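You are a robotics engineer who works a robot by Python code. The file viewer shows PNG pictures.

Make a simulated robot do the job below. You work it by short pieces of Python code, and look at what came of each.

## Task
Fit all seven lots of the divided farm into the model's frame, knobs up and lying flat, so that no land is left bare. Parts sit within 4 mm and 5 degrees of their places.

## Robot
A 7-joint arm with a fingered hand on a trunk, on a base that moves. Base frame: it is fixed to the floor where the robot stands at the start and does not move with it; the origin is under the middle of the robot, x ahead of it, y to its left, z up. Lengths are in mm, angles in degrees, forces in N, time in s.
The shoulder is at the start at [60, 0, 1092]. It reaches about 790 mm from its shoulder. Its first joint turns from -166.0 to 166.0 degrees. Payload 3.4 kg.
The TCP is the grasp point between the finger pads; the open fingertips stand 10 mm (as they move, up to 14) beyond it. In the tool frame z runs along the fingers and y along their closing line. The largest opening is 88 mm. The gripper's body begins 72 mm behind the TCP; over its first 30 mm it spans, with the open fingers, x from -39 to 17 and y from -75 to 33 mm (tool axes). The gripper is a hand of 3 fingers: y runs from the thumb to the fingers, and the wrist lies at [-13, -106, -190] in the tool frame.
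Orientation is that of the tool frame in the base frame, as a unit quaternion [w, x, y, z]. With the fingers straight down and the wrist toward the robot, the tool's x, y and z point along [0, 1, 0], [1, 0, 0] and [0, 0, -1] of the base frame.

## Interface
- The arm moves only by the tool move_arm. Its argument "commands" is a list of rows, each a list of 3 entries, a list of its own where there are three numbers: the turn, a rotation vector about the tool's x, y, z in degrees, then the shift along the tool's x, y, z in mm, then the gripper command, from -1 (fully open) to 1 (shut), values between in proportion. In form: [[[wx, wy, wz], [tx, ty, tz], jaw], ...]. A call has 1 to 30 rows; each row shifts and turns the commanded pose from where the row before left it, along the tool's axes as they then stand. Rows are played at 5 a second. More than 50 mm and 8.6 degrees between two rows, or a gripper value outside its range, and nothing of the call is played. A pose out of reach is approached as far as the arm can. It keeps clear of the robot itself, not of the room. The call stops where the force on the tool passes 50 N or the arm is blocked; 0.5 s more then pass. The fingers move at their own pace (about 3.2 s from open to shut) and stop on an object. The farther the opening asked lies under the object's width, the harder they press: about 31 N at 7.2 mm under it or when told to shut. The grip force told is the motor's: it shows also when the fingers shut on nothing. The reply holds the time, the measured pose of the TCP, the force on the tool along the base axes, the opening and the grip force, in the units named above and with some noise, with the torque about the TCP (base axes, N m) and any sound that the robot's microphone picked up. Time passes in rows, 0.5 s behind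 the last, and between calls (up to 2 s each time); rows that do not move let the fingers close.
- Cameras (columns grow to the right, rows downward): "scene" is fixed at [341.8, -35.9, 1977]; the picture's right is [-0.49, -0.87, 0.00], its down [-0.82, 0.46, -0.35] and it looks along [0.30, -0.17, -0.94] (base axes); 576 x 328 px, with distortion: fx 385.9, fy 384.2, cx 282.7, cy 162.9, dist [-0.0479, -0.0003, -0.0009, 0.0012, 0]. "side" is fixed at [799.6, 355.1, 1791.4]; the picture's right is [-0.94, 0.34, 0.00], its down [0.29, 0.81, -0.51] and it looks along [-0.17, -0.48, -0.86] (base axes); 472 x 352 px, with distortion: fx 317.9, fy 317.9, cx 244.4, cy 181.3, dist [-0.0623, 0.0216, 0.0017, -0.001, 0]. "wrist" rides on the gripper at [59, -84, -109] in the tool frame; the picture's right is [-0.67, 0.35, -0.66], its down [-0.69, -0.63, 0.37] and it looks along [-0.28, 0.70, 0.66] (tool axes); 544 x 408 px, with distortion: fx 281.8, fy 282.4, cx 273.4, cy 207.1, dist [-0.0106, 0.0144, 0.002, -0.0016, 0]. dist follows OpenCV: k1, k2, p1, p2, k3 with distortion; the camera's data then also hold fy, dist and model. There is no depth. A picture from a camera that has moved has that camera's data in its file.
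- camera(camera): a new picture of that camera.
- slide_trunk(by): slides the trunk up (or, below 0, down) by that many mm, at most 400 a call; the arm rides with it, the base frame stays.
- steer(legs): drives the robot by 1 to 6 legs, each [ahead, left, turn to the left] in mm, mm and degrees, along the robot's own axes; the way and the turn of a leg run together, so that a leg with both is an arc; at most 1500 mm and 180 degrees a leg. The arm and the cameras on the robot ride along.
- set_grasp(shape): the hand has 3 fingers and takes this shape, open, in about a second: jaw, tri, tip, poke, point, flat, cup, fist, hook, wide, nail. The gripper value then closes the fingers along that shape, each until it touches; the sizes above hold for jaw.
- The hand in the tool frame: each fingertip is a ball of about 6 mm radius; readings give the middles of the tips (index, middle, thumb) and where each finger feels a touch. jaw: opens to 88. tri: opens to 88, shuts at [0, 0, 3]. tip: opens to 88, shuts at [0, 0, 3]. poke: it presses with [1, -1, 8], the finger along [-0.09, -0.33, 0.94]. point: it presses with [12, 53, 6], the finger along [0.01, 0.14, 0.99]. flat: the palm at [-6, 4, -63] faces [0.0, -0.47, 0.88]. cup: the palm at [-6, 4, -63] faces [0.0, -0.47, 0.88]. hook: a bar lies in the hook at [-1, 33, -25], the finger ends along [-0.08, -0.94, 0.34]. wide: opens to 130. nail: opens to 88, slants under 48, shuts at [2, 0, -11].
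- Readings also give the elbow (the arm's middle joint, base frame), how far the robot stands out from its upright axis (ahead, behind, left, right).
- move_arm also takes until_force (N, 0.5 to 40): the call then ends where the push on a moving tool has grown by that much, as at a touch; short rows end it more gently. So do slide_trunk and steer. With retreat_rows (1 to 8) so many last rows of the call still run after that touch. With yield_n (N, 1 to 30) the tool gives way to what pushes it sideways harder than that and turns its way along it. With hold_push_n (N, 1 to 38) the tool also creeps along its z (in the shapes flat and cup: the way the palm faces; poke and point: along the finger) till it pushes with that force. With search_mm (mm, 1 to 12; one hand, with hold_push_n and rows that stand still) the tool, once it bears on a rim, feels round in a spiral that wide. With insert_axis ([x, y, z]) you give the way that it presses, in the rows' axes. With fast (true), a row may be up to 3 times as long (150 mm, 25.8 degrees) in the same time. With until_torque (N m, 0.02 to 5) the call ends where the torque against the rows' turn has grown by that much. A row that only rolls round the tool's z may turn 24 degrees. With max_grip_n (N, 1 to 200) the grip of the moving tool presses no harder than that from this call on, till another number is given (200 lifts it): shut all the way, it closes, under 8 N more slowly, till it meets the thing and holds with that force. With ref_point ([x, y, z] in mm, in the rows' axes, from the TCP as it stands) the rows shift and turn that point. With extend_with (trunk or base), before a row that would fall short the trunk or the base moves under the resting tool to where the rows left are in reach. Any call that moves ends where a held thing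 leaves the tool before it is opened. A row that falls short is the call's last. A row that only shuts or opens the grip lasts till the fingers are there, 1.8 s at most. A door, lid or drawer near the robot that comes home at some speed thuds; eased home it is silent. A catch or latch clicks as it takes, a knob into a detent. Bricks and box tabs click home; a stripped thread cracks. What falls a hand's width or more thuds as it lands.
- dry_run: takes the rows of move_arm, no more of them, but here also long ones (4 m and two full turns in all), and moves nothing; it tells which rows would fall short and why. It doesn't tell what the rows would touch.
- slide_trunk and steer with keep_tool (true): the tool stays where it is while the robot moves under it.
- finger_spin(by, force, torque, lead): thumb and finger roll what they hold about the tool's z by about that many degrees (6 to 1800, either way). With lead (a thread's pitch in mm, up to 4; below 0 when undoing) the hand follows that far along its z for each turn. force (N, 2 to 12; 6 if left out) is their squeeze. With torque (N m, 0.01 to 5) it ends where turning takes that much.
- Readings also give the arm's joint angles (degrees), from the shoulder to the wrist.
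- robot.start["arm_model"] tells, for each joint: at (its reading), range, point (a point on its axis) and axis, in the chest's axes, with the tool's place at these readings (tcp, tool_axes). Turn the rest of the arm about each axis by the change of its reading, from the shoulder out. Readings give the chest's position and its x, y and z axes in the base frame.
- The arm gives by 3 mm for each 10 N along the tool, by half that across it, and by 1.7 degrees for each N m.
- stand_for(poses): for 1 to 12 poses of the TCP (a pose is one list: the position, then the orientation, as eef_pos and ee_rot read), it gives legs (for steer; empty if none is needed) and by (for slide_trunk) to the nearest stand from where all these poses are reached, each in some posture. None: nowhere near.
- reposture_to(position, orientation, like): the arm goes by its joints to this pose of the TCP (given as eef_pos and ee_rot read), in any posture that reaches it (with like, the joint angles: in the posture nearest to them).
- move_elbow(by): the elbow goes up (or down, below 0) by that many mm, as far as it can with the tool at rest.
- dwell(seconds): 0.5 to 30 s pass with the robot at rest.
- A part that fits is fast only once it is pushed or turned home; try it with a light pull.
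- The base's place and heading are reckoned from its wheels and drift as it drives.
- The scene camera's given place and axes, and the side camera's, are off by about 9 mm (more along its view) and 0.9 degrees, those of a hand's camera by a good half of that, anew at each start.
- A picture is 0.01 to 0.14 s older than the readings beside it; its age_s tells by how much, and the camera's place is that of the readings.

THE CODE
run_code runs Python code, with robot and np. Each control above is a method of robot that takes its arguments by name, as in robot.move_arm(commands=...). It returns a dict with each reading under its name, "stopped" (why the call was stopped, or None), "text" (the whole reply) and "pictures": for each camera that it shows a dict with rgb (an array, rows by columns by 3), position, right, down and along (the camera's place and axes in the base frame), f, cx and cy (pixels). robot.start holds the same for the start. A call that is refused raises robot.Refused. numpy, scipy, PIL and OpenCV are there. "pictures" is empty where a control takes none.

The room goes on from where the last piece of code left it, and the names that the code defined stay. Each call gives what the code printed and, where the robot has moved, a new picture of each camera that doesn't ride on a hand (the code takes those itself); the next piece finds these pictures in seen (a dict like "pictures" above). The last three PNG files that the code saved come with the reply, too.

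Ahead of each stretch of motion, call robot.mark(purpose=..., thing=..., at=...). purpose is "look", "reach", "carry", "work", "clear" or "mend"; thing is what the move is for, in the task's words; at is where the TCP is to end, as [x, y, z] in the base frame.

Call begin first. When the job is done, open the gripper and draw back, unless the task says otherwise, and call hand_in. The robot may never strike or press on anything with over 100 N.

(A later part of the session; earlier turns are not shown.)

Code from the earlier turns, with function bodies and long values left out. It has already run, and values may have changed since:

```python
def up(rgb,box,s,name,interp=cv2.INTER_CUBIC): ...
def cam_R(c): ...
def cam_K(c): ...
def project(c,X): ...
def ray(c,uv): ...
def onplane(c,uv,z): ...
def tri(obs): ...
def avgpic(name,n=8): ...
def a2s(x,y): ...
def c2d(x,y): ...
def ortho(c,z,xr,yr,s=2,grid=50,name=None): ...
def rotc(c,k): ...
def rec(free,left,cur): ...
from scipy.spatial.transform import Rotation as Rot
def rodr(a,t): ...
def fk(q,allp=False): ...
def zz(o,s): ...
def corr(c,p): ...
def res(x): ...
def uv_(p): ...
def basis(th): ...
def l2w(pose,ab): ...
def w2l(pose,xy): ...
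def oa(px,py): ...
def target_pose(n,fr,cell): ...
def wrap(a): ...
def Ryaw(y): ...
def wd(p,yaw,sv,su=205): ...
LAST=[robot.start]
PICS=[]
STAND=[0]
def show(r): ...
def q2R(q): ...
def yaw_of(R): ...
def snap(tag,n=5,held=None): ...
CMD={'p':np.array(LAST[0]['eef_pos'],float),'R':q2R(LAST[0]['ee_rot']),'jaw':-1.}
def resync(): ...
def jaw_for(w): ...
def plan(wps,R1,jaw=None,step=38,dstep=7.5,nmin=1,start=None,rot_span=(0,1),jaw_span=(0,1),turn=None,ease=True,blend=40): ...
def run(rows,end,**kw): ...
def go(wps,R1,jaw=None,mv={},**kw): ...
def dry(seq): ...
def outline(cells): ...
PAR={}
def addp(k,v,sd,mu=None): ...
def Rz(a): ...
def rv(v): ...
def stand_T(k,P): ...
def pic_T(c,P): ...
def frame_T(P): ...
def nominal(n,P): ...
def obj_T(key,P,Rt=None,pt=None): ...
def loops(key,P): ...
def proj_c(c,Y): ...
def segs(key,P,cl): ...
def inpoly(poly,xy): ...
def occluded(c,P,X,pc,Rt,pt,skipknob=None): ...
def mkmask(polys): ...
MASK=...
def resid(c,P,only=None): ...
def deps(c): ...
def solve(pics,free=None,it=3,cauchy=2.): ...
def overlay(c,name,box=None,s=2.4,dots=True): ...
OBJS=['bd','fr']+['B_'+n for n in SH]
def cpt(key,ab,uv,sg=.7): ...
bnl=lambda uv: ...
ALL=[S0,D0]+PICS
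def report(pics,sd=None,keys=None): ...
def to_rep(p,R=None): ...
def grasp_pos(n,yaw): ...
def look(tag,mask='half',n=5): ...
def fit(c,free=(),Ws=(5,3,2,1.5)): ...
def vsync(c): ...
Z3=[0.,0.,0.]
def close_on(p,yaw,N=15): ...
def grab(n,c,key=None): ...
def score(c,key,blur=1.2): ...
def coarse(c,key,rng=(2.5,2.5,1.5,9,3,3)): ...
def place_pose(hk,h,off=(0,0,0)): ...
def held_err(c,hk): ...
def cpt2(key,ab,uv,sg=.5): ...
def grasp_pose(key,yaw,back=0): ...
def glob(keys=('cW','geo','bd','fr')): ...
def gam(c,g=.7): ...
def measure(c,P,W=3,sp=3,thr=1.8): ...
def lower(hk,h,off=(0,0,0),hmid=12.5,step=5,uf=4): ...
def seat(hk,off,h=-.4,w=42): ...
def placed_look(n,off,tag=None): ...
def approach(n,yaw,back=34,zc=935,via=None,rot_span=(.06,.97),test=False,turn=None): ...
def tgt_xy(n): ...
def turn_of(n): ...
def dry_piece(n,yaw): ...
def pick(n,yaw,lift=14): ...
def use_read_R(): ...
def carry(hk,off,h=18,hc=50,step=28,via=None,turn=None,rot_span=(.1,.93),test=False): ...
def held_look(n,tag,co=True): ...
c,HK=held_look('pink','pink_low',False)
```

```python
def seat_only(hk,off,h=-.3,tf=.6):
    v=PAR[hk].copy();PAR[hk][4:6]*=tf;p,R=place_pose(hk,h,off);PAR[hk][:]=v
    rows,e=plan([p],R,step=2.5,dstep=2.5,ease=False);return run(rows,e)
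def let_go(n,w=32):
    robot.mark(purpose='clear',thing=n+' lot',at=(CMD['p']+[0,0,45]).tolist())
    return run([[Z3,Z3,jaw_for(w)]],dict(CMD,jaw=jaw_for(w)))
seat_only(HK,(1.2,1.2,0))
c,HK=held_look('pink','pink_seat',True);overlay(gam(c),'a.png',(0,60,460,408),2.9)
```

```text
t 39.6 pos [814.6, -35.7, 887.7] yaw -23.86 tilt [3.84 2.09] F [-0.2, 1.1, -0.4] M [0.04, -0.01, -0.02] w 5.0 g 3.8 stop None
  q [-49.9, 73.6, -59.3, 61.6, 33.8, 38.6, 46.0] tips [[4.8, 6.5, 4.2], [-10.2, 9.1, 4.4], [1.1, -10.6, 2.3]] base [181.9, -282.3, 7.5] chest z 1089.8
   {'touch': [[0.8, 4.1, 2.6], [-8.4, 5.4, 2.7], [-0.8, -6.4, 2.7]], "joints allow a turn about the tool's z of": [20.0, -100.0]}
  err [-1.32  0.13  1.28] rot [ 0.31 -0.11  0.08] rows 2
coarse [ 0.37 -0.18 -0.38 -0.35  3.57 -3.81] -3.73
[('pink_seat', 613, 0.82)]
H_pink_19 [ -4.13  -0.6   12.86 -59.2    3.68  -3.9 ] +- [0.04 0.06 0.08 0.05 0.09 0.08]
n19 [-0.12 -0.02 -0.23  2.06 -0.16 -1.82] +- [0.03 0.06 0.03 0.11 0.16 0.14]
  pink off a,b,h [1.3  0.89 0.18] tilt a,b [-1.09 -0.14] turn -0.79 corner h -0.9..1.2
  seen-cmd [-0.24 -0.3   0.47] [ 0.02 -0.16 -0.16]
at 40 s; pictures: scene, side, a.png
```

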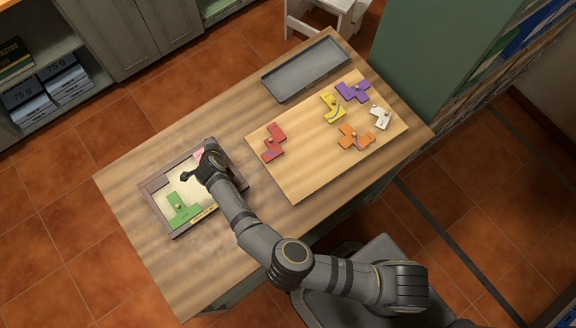

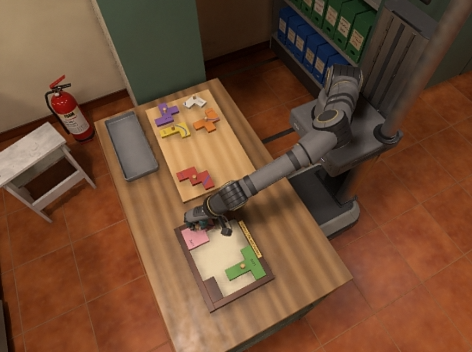

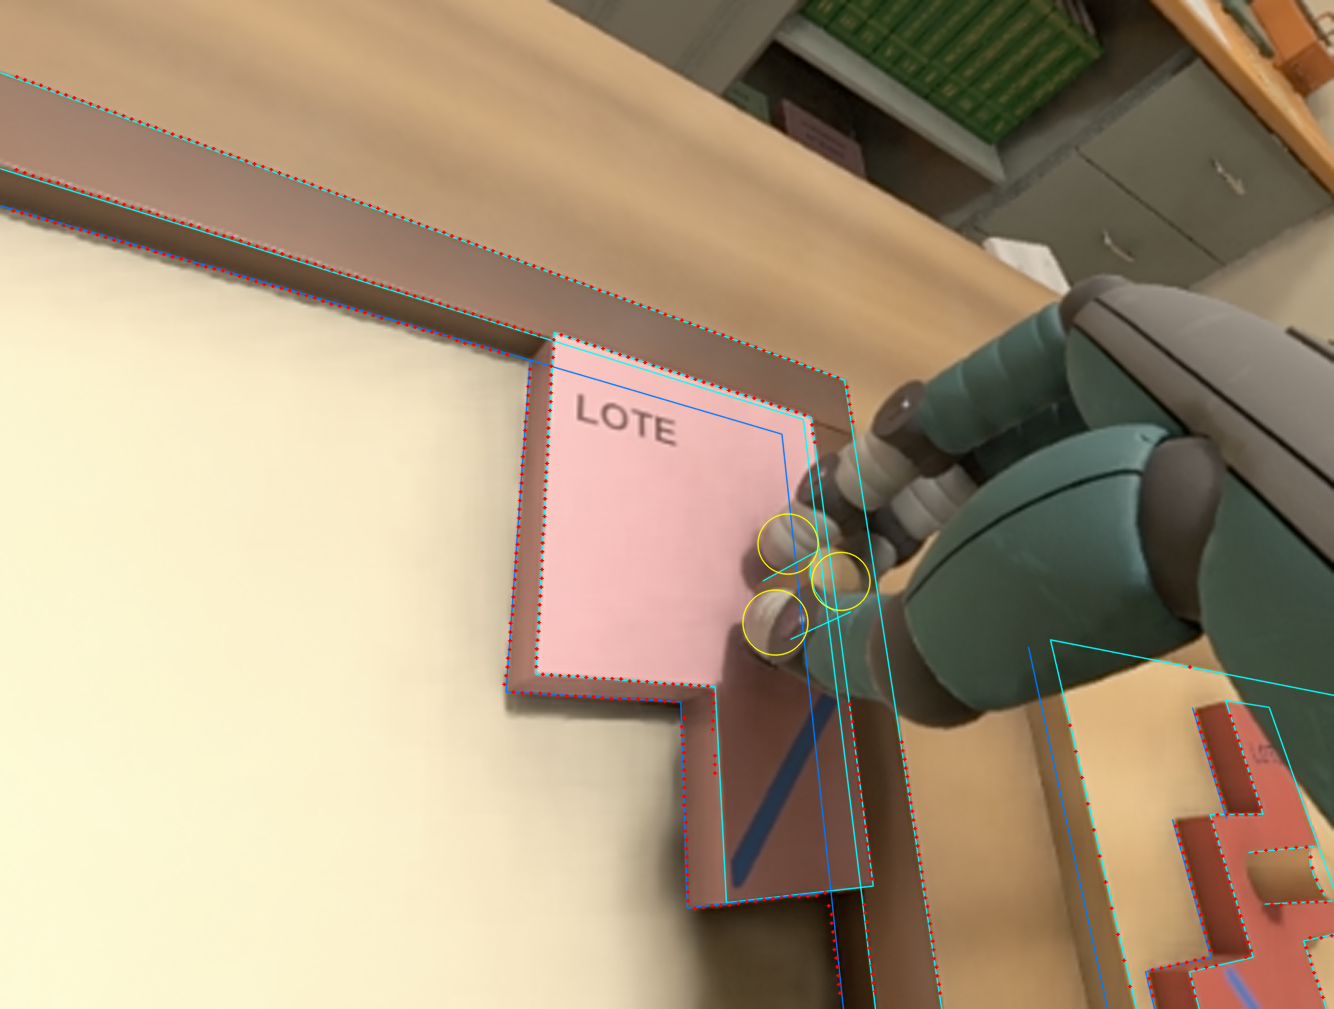

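```python
def nudge(da,db,dh,dturn):
    Rf,tf=frame_T(PAR);Rs,_=stand_T(STAND[0],PAR)
    rows,e=plan([CMD['p']+Rs.T@Rf@[da,db,dh]],Rz(dturn)@CMD['R'],step=2.5,dstep=2.5,ease=False);return run(rows,e)
nudge(.4,.3,-.7,1.5)
let_go('pink',32)
MASK['mid']=MASK['half']|MASK['shut']
def placed_look(n,off,tag=None,mask='mid'):
    old=[k for k in OBJS if k[1]=='_' and k.split('_')[1]==n][0];key='P_%s_%d'%(n,len(PICS));addp(key,off,[3,3,5]);OBJS[OBJS.index(old)]=key
    c=look(tag or n+'_set',mask);fit(c,[key],Ws=(5,4,3,2,1.5));vsync(c);return c,key
c,PK=placed_look('pink',(1.2,1.2,0));overlay(gam(c),'a.png',(0,60,460,408),2.9)
```

```text
t 40.2 pos [813.0, -35.7, 887.4] yaw -22.37 tilt [3.84 1.88] F [0.2, -0.4, -0.2] M [0.0, -0.02, -0.02] w 5.0 g 3.4 stop None
  q [-49.8, 72.9, -58.3, 62.5, 33.8, 37.1, 44.0] tips [[4.8, 6.5, 4.2], [-10.2, 9.1, 4.4], [1.1, -10.6, 2.3]] base [181.9, -282.3, 7.5] chest z 1089.8
   {'touch': [[0.5, 4.1, 3.0], [-6.9, 4.8, 3.1], [-1.3, -6.3, 1.8]], "joints allow a turn about the tool's z of": [30.0, -100.0]}
  err [-3.02  0.79  1.21] rot [-0.02 -0.01  0.23] rows 1
t 41.7 pos [813.0, -35.7, 887.4] yaw -22.37 tilt [3.84 1.88] F [-0.6, -0.1, 0.2] M [-0.04, 0.0, 0.02] w 29.4 g 0.1 stop None
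  q [-49.8, 72.9, -58.3, 62.5, 33.8, 37.1, 43.9] tips [[4.7, 21.8, 4.5], [-10.3, 22.3, 4.3], [0.3, -22.5, 2.3]] base [181.9, -282.3, 7.5] chest z 1089.8
   {'mean force': [-0.09, -0.01, 0.08], "joints allow a turn about the tool's z of": [30.0, -100.0]}
  err [-3.02  0.79  1.21] rot [-0.02 -0.01  0.23] rows 1
[('pink_set', 541, 0.9)]
P_pink_20 [0.5  0.86 0.19] +- [0.11 0.05 0.06]
n20 [ 0.   -0.13 -0.23  1.31 -0.86 -0.52] +- [0.02 0.05 0.02 0.06 0.13 0.09]
  seen-cmd [-0.85  0.99  0.57] [ 0.01 -0.02  0.21]
at 42 s; pictures: scene, side, a.png
```

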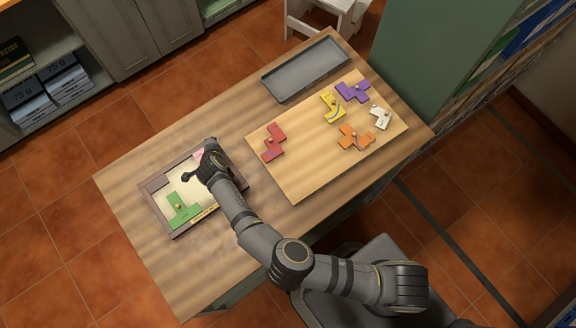

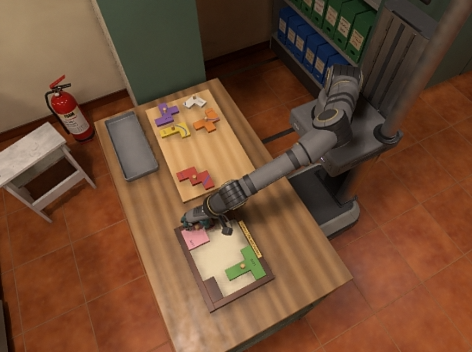

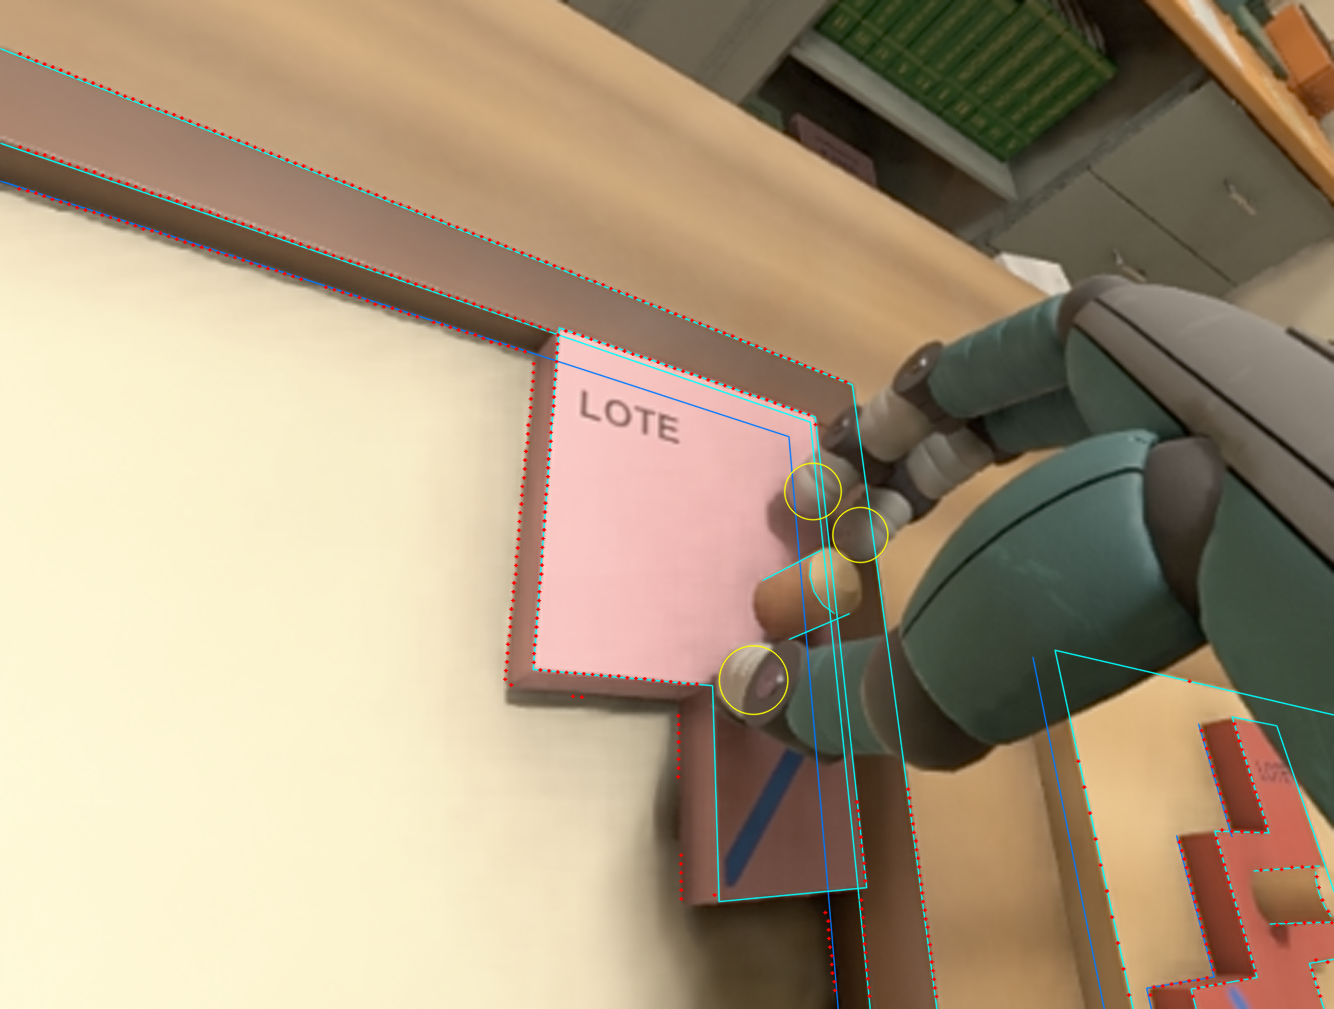

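```python
ALL.append(c)
dry_piece('purple',-42)
use_read_R()
c=approach('purple',-42,back=36,zc=938)
```

```text
purple turn 91.89230510252304 wrist 522.0962908675522 472.2743540628755
11 every row is in reach
fingertips at the last pose, as now bent (base frame): [[750.0, 6.0, 882.0], [762.0, -4.0, 882.0], [725.0, -32.0, 883.0]]
16 every row is in reach
fingertips at the last pose, as now bent (base frame): [[826.0, -556.0, 919.0], [816.0, -567.0, 918.0], [789.0, -530.0, 920.0]]
t 45.4 pos [806.8, -544.3, 922.8] yaw -41.84 tilt [-0.05  0.1 ] F [0.4, -0.3, -0.4] M [0.0, 0.0, 0.02] w 40.8 g 0.0 stop None
  q [9.1, 61.4, -43.9, 62.5, 40.8, 33.3, -0.6] tips [[5.9, 26.3, 3.3], [-8.4, 25.9, 3.0], [-0.3, -27.5, 3.3]] base [181.9, -282.3, 7.5] chest z 1091.3
   {"joints allow a turn about the tool's z of": [40.0, -60.0]}
  err [ 0.68  0.28 -1.3 ] rot [0.1  0.05 0.16] rows 16
[('purple_pre', 373, 0.69)]
n21 [ 0.04  0.17 -0.01  1.42 -0.21  0.51] +- [0.05 0.05 0.02 0.05 0.03 0.05]
[('S0', 261, 0.27), ('D0', 254, 0.19), ('start', 258, 0.39), ('stand1', 509, 0.33), ('mid', 669, 0.29), ('green_pre', 534, 0.46), ('green_at', 549, 0.53), ('green_shut', 632, 0.54), ('green_hover', 518, 0.79), ('green_pre2', 760, 0.36), ('green_shut2', 672, 0.49), ('green_lift', 670, 0.42), ('green_hover2', 640, 0.38), ('green_low', 583, 0.47), ('green_set', 500, 0.41), ('pink_pre', 553, 0.41), ('pink_hover', 602, 0.68), ('pink_set', 540, 0.73), ('purple_pre', 371, 0.52)]
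cW [-0.74 -0.28  0.32 -4.21 -3.27 -8.83] +- [0.03 0.03 0.03 0.27 0.25 0.38]
geo [33.95  0.53 11.55  6.44 18.16] +- [0.02 0.01 0.03 0.02 0.05]
B_purple [ 803.67 -545.9     5.46] +- [0.28 0.26 0.06]
  seen-cmd [ 0.21  0.97 -1.39] [0.16 0.14 0.23]
at 45 s; pictures: scene, side, a.png
```

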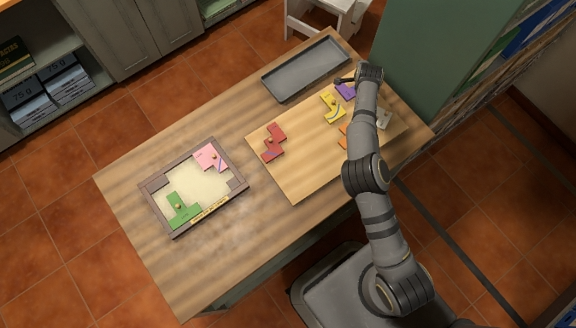

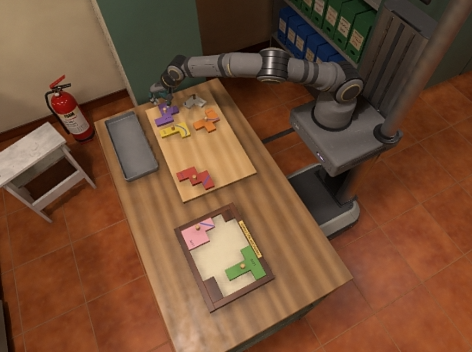

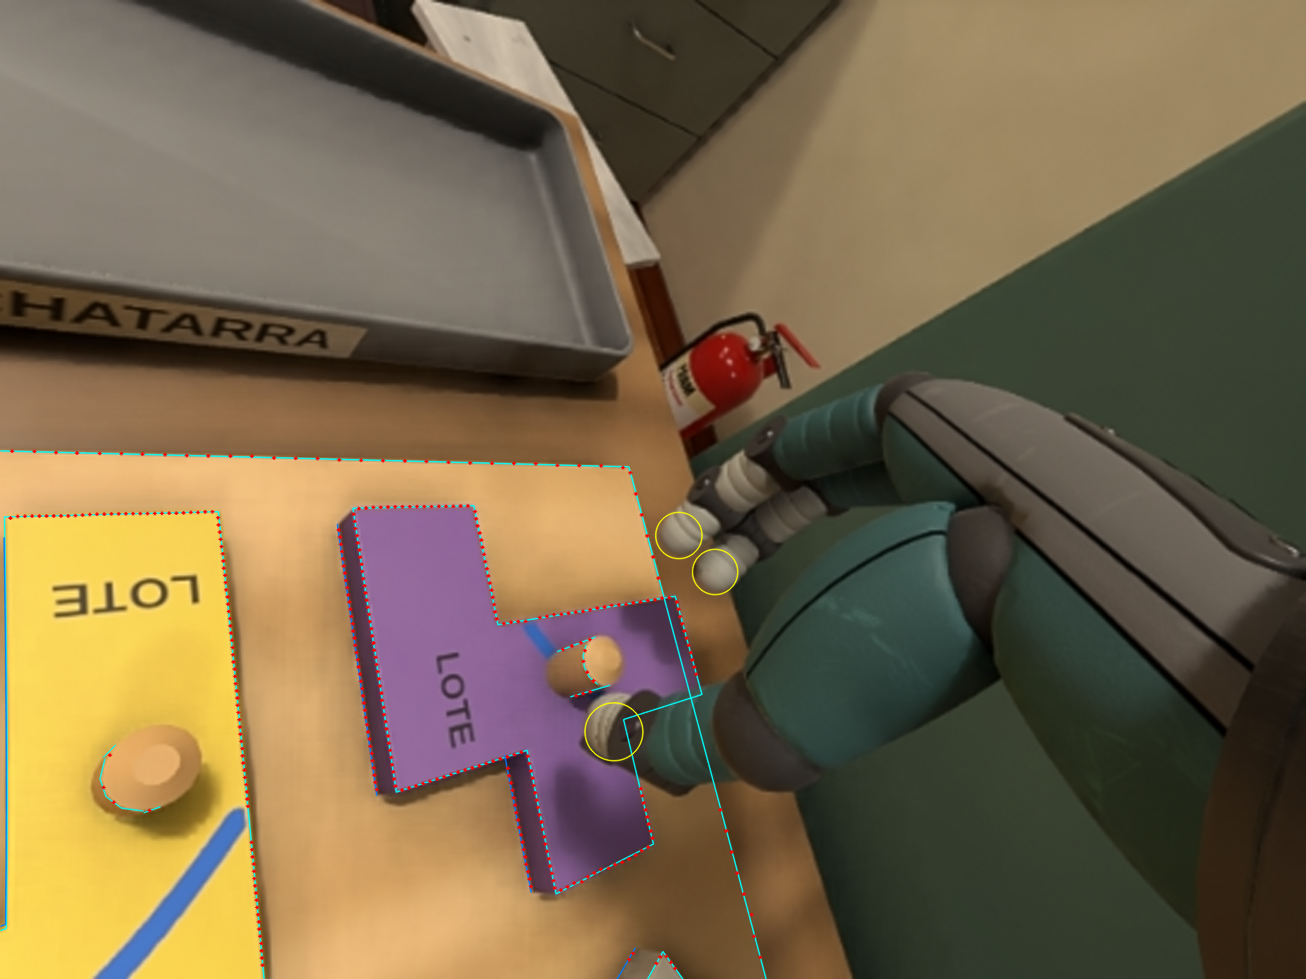

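```python
KT=np.array([-3.,0.,12.7])
c,HK=pick('purple',-42)
```

```text
t 48.7 pos [806.5, -544.5, 888.1] yaw -41.84 tilt [0.1  0.05] F [0.6, 0.4, 0.4] M [-0.02, 0.0, 0.01] w 5.5 g 3.6 stop None
  q [10.1, 64.5, -41.6, 62.8, 41.7, 29.3, -1.2] tips [[5.2, 5.3, 3.5], [-8.5, 10.3, 4.4], [-0.4, -10.3, 1.8]] base [181.9, -282.3, 7.5] chest z 1091.3
   {'mean force': [0.07, 0.25, 0.21], 'touch': [[-0.7, 3.1, 2.9], [-7.4, 5.7, 3.9], [-1.1, -5.5, 2.4]], "joints allow a turn about the tool's z of": [40.0, -60.0]}
  err [ 0.82 -0.83 -0.19] rot [ 0.05 -0.1   0.16] rows 8
[('purple_shut', 155, 0.48)]
n22 [-0.03  0.07  0.07 -0.12  1.2   0.22] +- [0.05 0.05 0.03 0.06 0.03 0.09]
  expected [-3.27 -0.55 12.89 47.26  0.    0.  ]
coarse [-1.65  0.93 -0.62 -1.15 -0.29 -0.27] -2.94
[('purple_shut', 372, 0.47)]
H_purple_22 [-5.16  0.67 12.8  46.07 -0.53 -0.13] +- [0.04 0.04 0.07 0.05 0.11 0.07]
n22 [-0.03  0.07  0.07 -0.12  1.2   0.22] +- [0.05 0.05 0.03 0.06 0.03 0.09]
  seen-cmd [ 0.6  -0.17  0.19] [0.06 0.07 0.21]
t 50.1 pos [805.7, -546.0, 901.1] yaw -42.35 tilt [0.1  0.05] F [-0.8, 0.2, -0.6] M [-0.03, 0.05, -0.04] w 4.5 g 3.2 stop None
  q [9.5, 63.1, -42.6, 63.2, 41.0, 30.5, -0.3] tips [[5.2, 5.3, 3.5], [-10.5, 10.3, 4.7], [-0.3, -9.9, 2.7]] base [181.9, -282.3, 7.5] chest z 1091.3
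   {'touch': [[0.3, 3.3, 2.8], [-8.3, 5.7, 3.8], [-1.6, -6.5, 3.3]], "joints allow a turn about the tool's z of": [40.0, -60.0]}
  err [-0.58 -2.17 -1.38] rot [-0.01 -0.18 -0.56] rows 3
coarse [-0.09 -0.58  0.16 -1.67  0.34 -0.33] -2.93
[('purple_lift', 366, 0.41)]
H_purple_23 [-5.31  0.26 13.25 44.45  0.7  -0.29] +- [0.04 0.04 0.07 0.05 0.11 0.07]
n23 [ 0.02 -0.04  0.06 -0.13  0.73  0.56] +- [0.06 0.05 0.03 0.06 0.03 0.09]
  purple off a,b,h [538.77  -9.42  14.94] tilt a,b [-0.83 -0.24] turn -95.28 corner h 14.4..15.6
  seen-cmd [-0.86 -0.53 -0.8 ] [ 0.01 -0.09 -0.48]
at 50 s; pictures: scene, side, a.png
```

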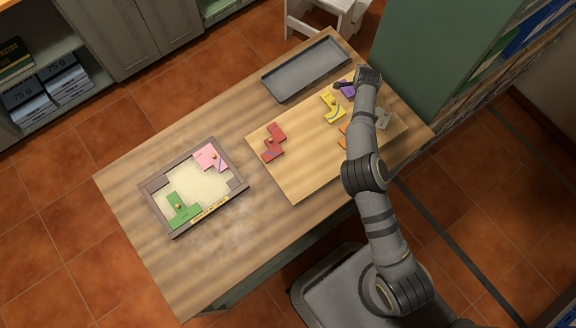

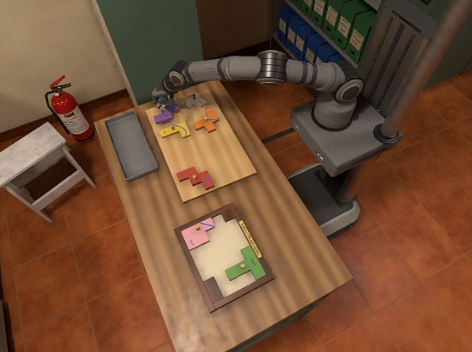

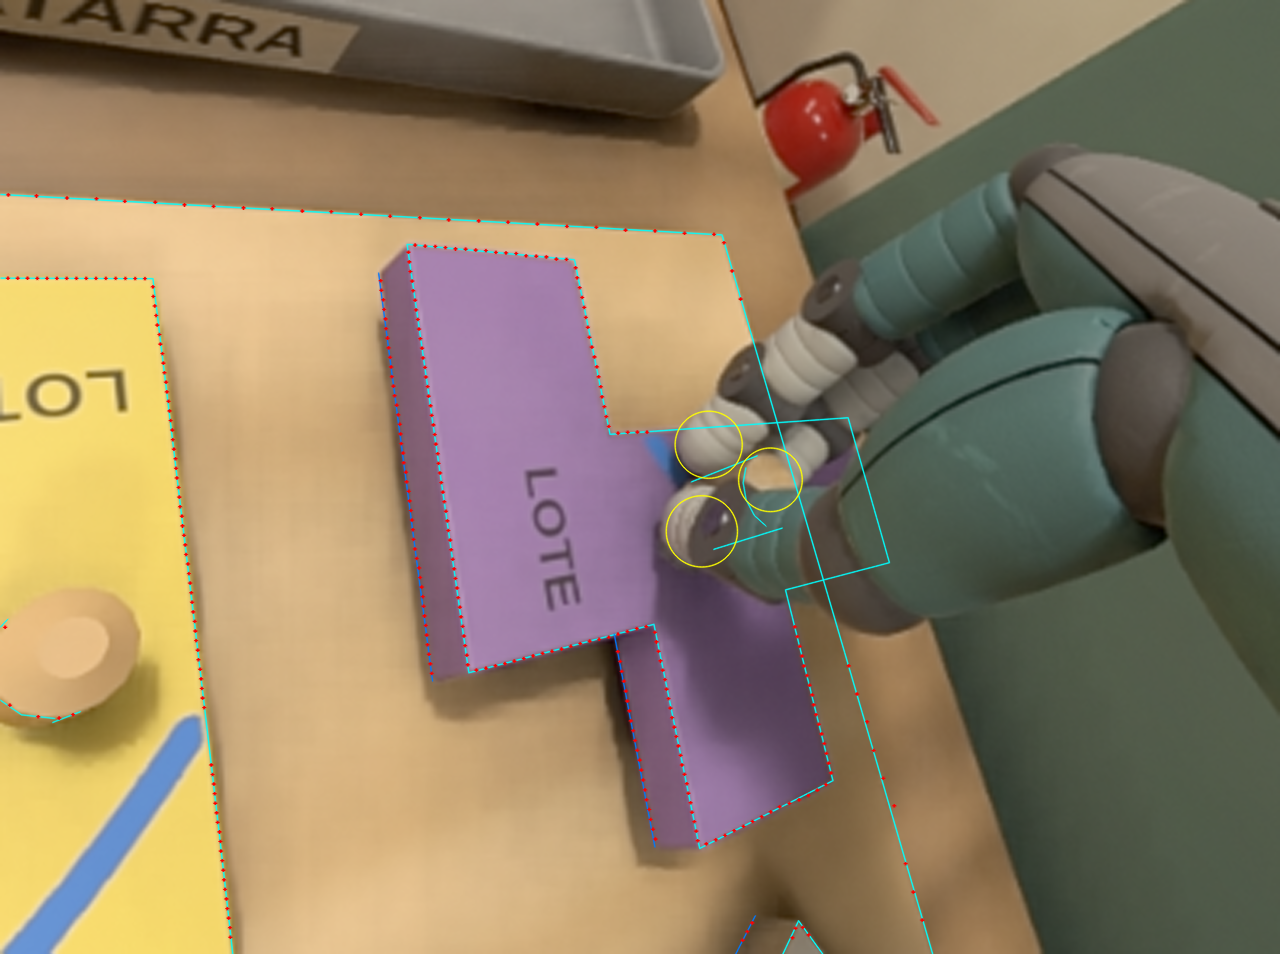

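```python
for i in range(2):
    show(robot.dwell(seconds=1.))
    c,HK=held_look('purple','purple_lift2',False)
    if PAR[HK][0]<-5.9:break
```

```text
t 51.1 pos [805.9, -545.9, 901.6] yaw -42.35 tilt [0.1  0.05] F [0.1, -0.7, -1.2] M [0.0, -0.03, -0.02] w 4.6 g 2.7 stop None
  q [9.5, 63.0, -42.6, 63.2, 41.0, 30.6, -0.3] tips [[5.2, 5.3, 3.5], [-8.7, 9.5, 4.1], [-0.3, -9.9, 2.7]] base [181.9, -282.3, 7.5] chest z 1091.3
   {'mean force': [0.06, 0.13, -0.22], 'touch': [[1.2, 3.7, 3.0], [-8.2, 6.2, 4.1], [-2.2, -6.4, 3.1]]}
[('purple_lift2', 366, 0.48)]
H_purple_24 [-5.19  0.16 13.2  46.35  0.06 -0.59] +- [0.04 0.04 0.06 0.05 0.11 0.07]
n24 [-0.03 -0.07  0.07 -0.11  0.69  0.54] +- [0.06 0.05 0.03 0.06 0.03 0.09]
  purple off a,b,h [538.69  -9.2   15.45] tilt a,b [-0.09 -0.59] turn -93.35 corner h 14.8..15.9
  seen-cmd [0.13 0.1  0.45] [-0.03 -0.04  0.02]
t 52.1 pos [805.9, -545.9, 901.6] yaw -42.35 tilt [0.1  0.05] F [0.2, 0.1, -1.0] M [-0.02, -0.01, 0.0] w 5.6 g 3.9 stop None
  q [9.5, 63.0, -42.6, 63.2, 41.0, 30.6, -0.3] tips [[5.2, 5.3, 3.5], [-8.7, 9.5, 4.1], [-0.7, -10.3, 1.4]] base [181.9, -282.3, 7.5] chest z 1091.3
   {'mean force': [-0.19, -0.06, -0.37], 'touch': [[0.4, 2.8, 2.0], [-7.7, 6.4, 3.6], [-2.5, -6.1, 1.7]]}
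[('purple_lift2', 369, 0.47)]
H_purple_25 [-5.57  0.09 13.   49.54  1.9  -0.29] +- [0.04 0.04 0.06 0.05 0.11 0.07]
n25 [-0.02 -0.07  0.07 -0.12  0.69  0.5 ] +- [0.06 0.05 0.03 0.06 0.03 0.09]
  purple off a,b,h [538.58  -9.74  15.61] tilt a,b [-2.11 -0.09] turn -90.16 corner h 14.1..17.2
  seen-cmd [-0.01 -0.02 -0.04] [-0.  0. -0.]
at 52 s; pictures: scene, side
```

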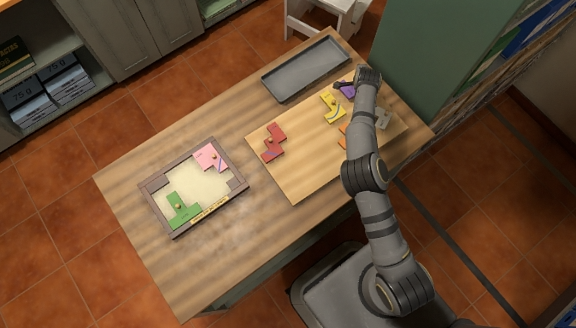

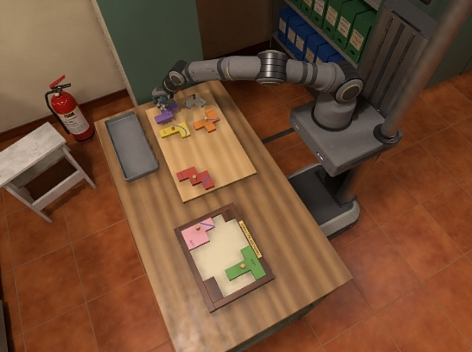

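```python
Rc,pc,Rt,pt=pic_T(c,PAR);R,t=obj_T(HK,PAR,Rt,pt);dz=t[2]-PAR['bd'][3];print(dz)
robot.mark(purpose='mend',thing='purple lot, rolling in the fingers',at=(CMD['p']-[0,0,dz]).tolist())
rows,e=plan([CMD['p']-[0,0,dz]],CMD['R'],step=7);e['jaw']=jaw_for(27)
run(rows+[[Z3,Z3,1.],[Z3,Z3,jaw_for(27)]],e)
BK='B_purple_2';addp(BK,[t[0],t[1],np.degrees(np.arctan2(R[1,1],R[0,1]))],[3,3,6]);OBJS[OBJS.index(HK)]=BK
c=look('purple_back','mid');coarse(c,BK,(2,2,7));fit(c,[BK],Ws=(4,3,2,1.5));vsync(c)
Rc,pc,Rt,pt=pic_T(c,PAR);print('knob in tool',Rt.T@(np.r_[PAR[BK][:2],PAR['bd'][3]+PAR['geo'][2]]-pt));overlay(gam(c),'a.png',(50,110,450,408),3.2)
```

```text
13.501945727160432
t 54.3 pos [807.3, -545.2, 889.5] yaw -42.35 tilt [0.1  0.05] F [-0.1, -0.1, -0.3] M [-0.01, -0.02, -0.01] w 25.5 g 0.1 stop None
  q [9.9, 64.4, -41.7, 63.0, 41.3, 29.2, -0.3] tips [[5.1, 18.7, 3.9], [-9.1, 18.9, 2.5], [-1.0, -19.7, 3.0]] base [181.9, -282.3, 7.5] chest z 1091.3
   {'mean force': [0.04, 0.12, 0.02], "joints allow a turn about the tool's z of": [40.0, -60.0]}
  err [ 1.76 -0.91  0.91] rot [ 0.01 -0.06 -0.1 ] rows 5
coarse [-0.06 -0.14 -0.27] -2.91
[('purple_back', 350, 0.55)]
B_purple_2 [ 802.33 -548.09    7.  ] +- [0.06 0.03 0.04]
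n26 [ 0.07 -0.   -0.01  0.63  0.54  0.26] +- [0.05 0.04 0.03 0.05 0.02 0.05]
  seen-cmd [0.17 0.35 0.2 ] [ 0.07  0.07 -0.02]
knob in tool [-5.36  0.31 13.19]
at 54 s; pictures: scene, side, a.png
```

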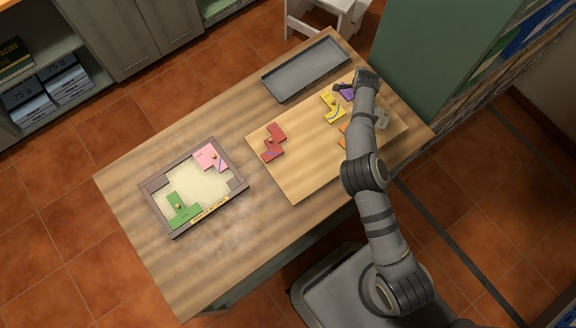

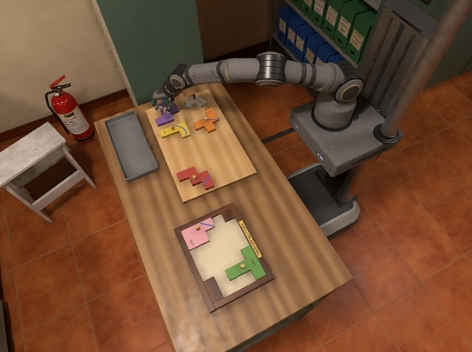

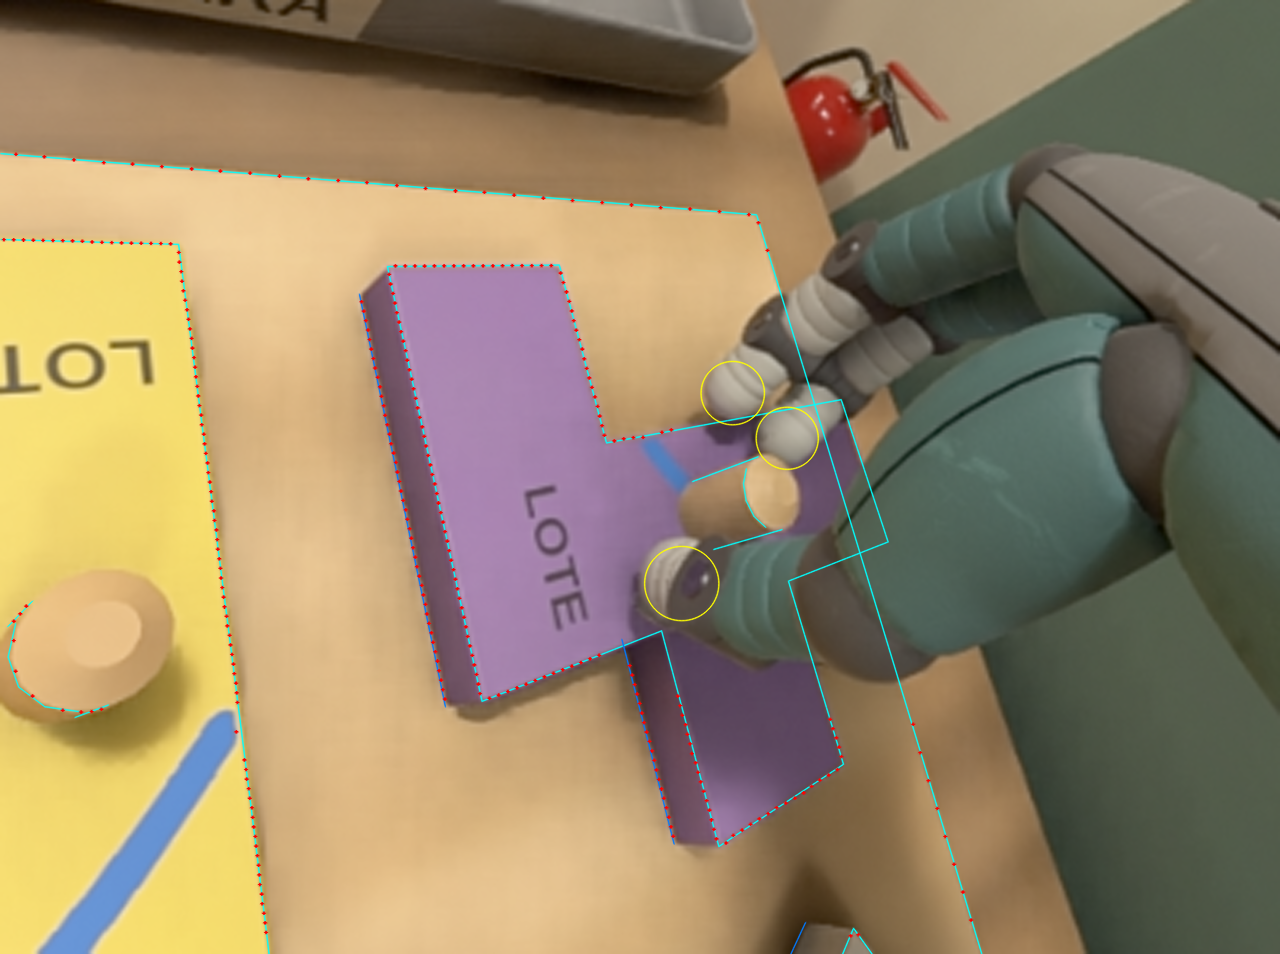

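```python
KT=np.array([-1.1,0.,12.7])
p,R=grasp_pose(BK,-42.3)
rows,end=plan([p],R,step=5,ease=False);JG=jaw_for(4.);end['jaw']=JG
r=run(rows+[[Z3,Z3,CMD['jaw']]]+[[Z3,Z3,JG]]*3,end,max_grip_n=7)
c=look('purple_shut2','shut');c['skip']=[BK];fit(c);c['skip']=[]
HK=grab('purple',c);print('  expected',PAR[HK]);coarse(c,HK);fit(c,[HK],Ws=(3,2,1.5));vsync(c);overlay(gam(c),'a.png',(50,110,450,408),3.2)
```

```text
t 57.0 pos [803.2, -547.9, 889.1] yaw -42.35 tilt [0.1  0.05] F [0.1, -0.4, -0.2] M [0.01, -0.02, -0.01] w 6.1 g 4.2 stop None
  q [10.4, 64.1, -41.3, 63.5, 41.4, 28.8, -1.2] tips [[4.4, 6.3, 3.1], [-8.3, 10.7, 2.0], [-0.3, -8.7, 2.1]] base [181.9, -282.3, 7.5] chest z 1091.3
   {'mean force': [-0.13, -0.01, 0.2], 'touch': [[2.0, 3.5, 3.5], [-6.9, 7.5, 3.4], [-2.1, -5.0, 2.0]], "joints allow a turn about the tool's z of": [40.0, -60.0]}
  err [ 0.13 -0.62  0.81] rot [ 0.05 -0.1  -0.05] rows 5
[('purple_shut2', 159, 0.45)]
n27 [-0.08  0.02  0.04 -0.89  0.48  0.15] +- [0.05 0.05 0.02 0.05 0.02 0.07]
  expected [-1.02 -0.09 12.58 49.28  0.    0.  ]
coarse [-2.49  1.62 -0.44 -0.24 -0.28  0.25] -2.93
[('purple_shut2', 372, 0.5)]
H_purple_27 [-3.89  1.93 12.53 48.79 -0.37 -0.1 ] +- [0.04 0.04 0.07 0.05 0.12 0.07]
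n27 [-0.08  0.02  0.04 -0.89  0.48  0.15] +- [0.05 0.05 0.02 0.05 0.02 0.07]
  seen-cmd [ 0.01 -0.12 -0.12] [-0.02 -0.01  0.02]
at 57 s; pictures: scene, side, a.png
```

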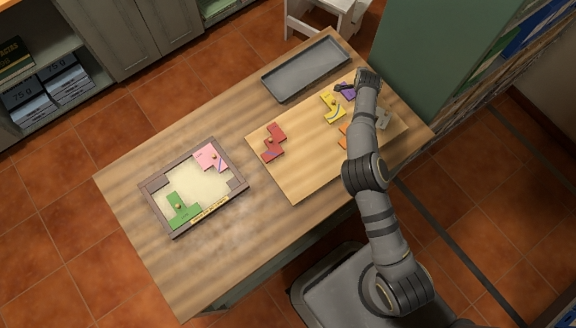

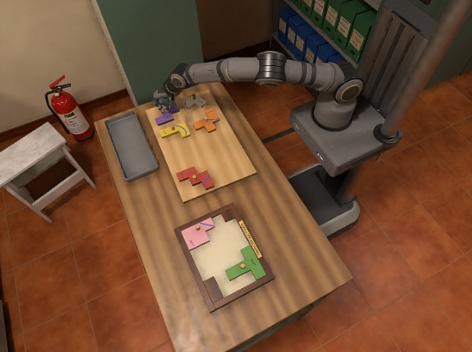

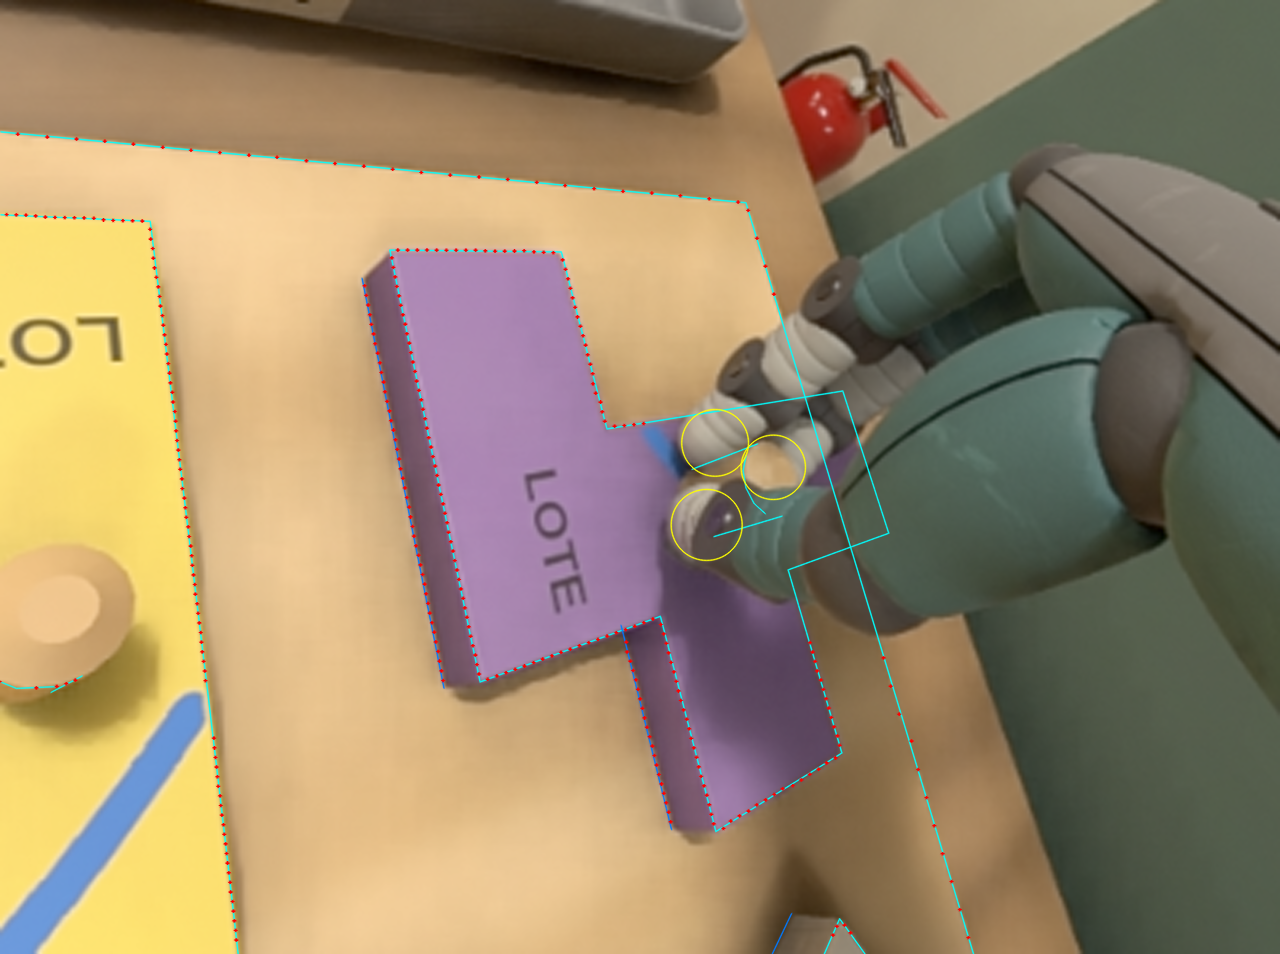

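```python
robot.mark(purpose='carry',thing='purple lot',at=place_pose(HK,0)[0].tolist())
r=go([CMD['p']+[0,0,12]],CMD['R'],step=5)
c,HK=held_look('purple','purple_lift3')
if PAR[HK][0]>-5.5:
    show(robot.dwell(seconds=1.));c,HK=held_look('purple','purple_lift4',False)
```

```text
t 58.4 pos [802.1, -549.1, 899.3] yaw -42.35 tilt [0.1  0.05] F [0.6, -0.5, -1.0] M [-0.01, 0.03, 0.03] w 6.2 g 5.0 stop None
  q [10.2, 62.8, -41.9, 63.6, 40.9, 30.0, -1.0] tips [[6.2, 5.9, 2.9], [-9.5, 11.8, 3.6], [-0.3, -8.7, 2.1]] base [181.9, -282.3, 7.5] chest z 1091.3
   {'touch': [[1.4, 3.6, 2.7], [-6.8, 7.0, 3.3], [-0.5, -4.1, 2.3]], "joints allow a turn about the tool's z of": [40.0, -60.0]}
  err [-0.98 -1.7  -0.87] rot [ 0.07 -0.1  -0.07] rows 4
coarse [-0.21 -0.22 -0.06 -0.93  0.42 -1.05] -2.93
[('purple_lift3', 369, 0.45)]
H_purple_28 [-4.01  1.71 12.47 47.75  1.13 -0.89] +- [0.04 0.04 0.06 0.05 0.11 0.07]
n28 [-0.05 -0.05  0.13  0.98  0.17  0.21] +- [0.05 0.05 0.02 0.05 0.02 0.08]
  purple off a,b,h [542.24 -10.73  13.74] tilt a,b [-1.32 -0.88] turn -91.98 corner h 12.6..15.0
  seen-cmd [-0.31 -0.52 -0.48] [ 0.04 -0.01 -0.  ]
t 59.4 pos [802.2, -549.0, 899.4] yaw -42.35 tilt [0.1  0.05] F [0.2, 0.8, -0.1] M [-0.01, 0.01, 0.01] w 5.6 g 4.8 stop None
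  q [10.2, 62.8, -41.9, 63.6, 40.9, 30.0, -1.0] tips [[5.0, 5.9, 2.6], [-9.2, 10.2, 3.0], [0.0, -10.3, 4.2]] base [181.9, -282.3, 7.5] chest z 1091.3
   {'mean force': [0.01, -0.06, -0.35], 'touch': [[0.9, 3.9, 3.1], [-7.0, 7.0, 3.1], [-2.6, -4.7, 1.9]]}
[('purple_lift4', 357, 0.38)]
H_purple_29 [-4.43  1.58 12.6  48.68 -2.31 -2.45] +- [0.04 0.04 0.07 0.05 0.13 0.07]
n29 [-0.05 -0.03  0.14  0.98  0.23  0.21] +- [0.05 0.05 0.02 0.05 0.02 0.07]
  purple off a,b,h [543.   -10.79  13.83] tilt a,b [ 2.36 -2.9 ] turn -91.02 corner h 10.6..16.9
  seen-cmd [0.11 0.16 0.21] [-0.    0.02  0.01]
at 59 s; pictures: scene, side
```

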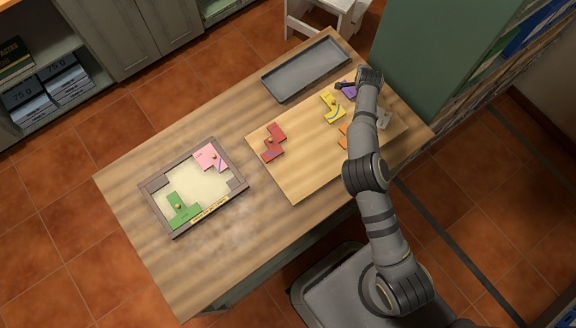

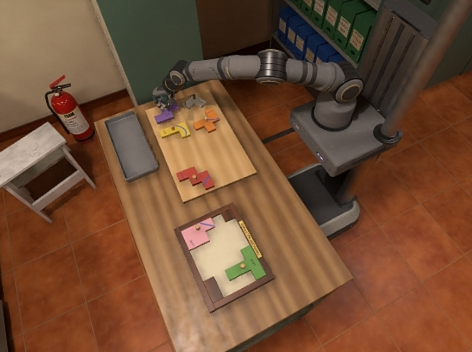

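```python
r=go([CMD['p']+[0,0,14]],CMD['R'],step=4,mv=dict(max_grip_n=4.7))
c,HK=held_look('purple','purple_lift5')
```

```text
t 60.9 pos [803.3, -548.2, 913.3] yaw -42.35 tilt [0.1  0.05] F [-0.9, 1.1, -0.7] M [-0.03, 0.01, -0.04] w 5.8 g 3.3 stop None
  q [9.9, 61.5, -42.6, 63.5, 40.2, 31.5, -0.5] tips [[4.8, 7.4, 3.5], [-8.8, 10.6, 2.9], [0.0, -10.3, 4.2]] base [181.9, -282.3, 7.5] chest z 1091.3
   {'touch': [[2.3, 4.4, 2.3], [-7.2, 6.7, 3.3], [-2.2, -4.3, 2.2]], "joints allow a turn about the tool's z of": [40.0, -60.0]}
  err [ 0.42 -0.44 -0.59] rot [ 0.03 -0.11 -0.08] rows 5
coarse [ 0.24  0.17  0.13  0.13 -1.15 -2.77] -2.98
[('purple_lift5', 355, 0.37)]
H_purple_30 [-4.38  2.08 12.78 48.9  -2.07 -3.02] +- [0.04 0.04 0.07 0.05 0.12 0.07]
n30 [ 0.06  0.   -0.    0.18  0.59  0.44] +- [0.06 0.05 0.03 0.07 0.03 0.09]
  purple off a,b,h [543.3  -10.31  27.48] tilt a,b [ 1.94 -3.52] turn -90.80 corner h 23.6..30.8
  seen-cmd [ 0.26  0.1  -0.18] [ 0.05  0.07 -0.  ]
at 61 s; pictures: scene, side
```

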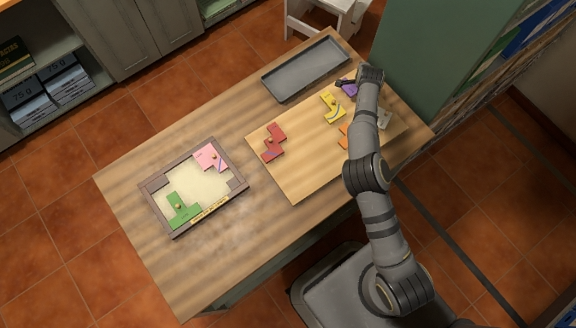

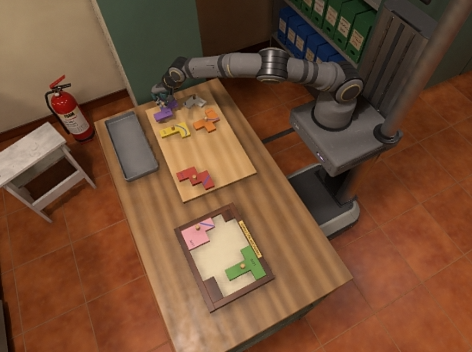

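```python
c,HK=carry(HK,(-3,.4,0),h=23,hc=52,step=30,rot_span=(.06,.9))
```

```text
21 every row is in reach
fingertips at the last pose, as now bent (base frame): [[736.0, -1.0, 905.0], [749.0, -7.0, 905.0], [728.0, -17.0, 906.0]]
t 65.6 pos [737.1, -8.1, 908.4] yaw 48.78 tilt [-3.42  0.67] F [0.3, -0.3, -0.7] M [0.0, -0.01, -0.01] w 5.9 g 3.6 stop None
  q [-12.3, 44.0, 1.0, 81.7, 38.0, 28.8, -56.8] tips [[4.8, 7.4, 3.5], [-8.8, 10.6, 2.9], [0.0, -10.3, 4.2]] base [181.9, -282.3, 7.5] chest z 1091.2
   {'touch': [[1.8, 4.0, 3.0], [-6.9, 6.8, 3.0], [-1.3, -4.4, 2.8]], "joints allow a turn about the tool's z of": [110.0, -50.0]}
  err [-0.4   0.59 -1.13] rot [ 0.24 -0.22  0.22] rows 21
coarse [ 0.16 -0.26 -0.06 -2.67 -0.82 -3.65] -3.32
[('purple_hover', 849, 0.58)]
H_purple_31 [-4.26  1.99 12.68 46.42 -1.39 -3.75] +- [0.04 0.04 0.06 0.05 0.13 0.08]
n31 [-0.3  -0.08  0.02 -1.04  0.31  1.21] +- [0.02 0.03 0.01 0.04 0.05 0.06]
  purple off a,b,h [-3.11 -1.02 23.35] tilt a,b [ 0.38 -1.29] turn -2.16 corner h 21.9..24.6
  seen-cmd [-1.49  0.19  0.21] [-0.25 -0.42  0.3 ]
at 66 s; pictures: scene, side, a.png
```

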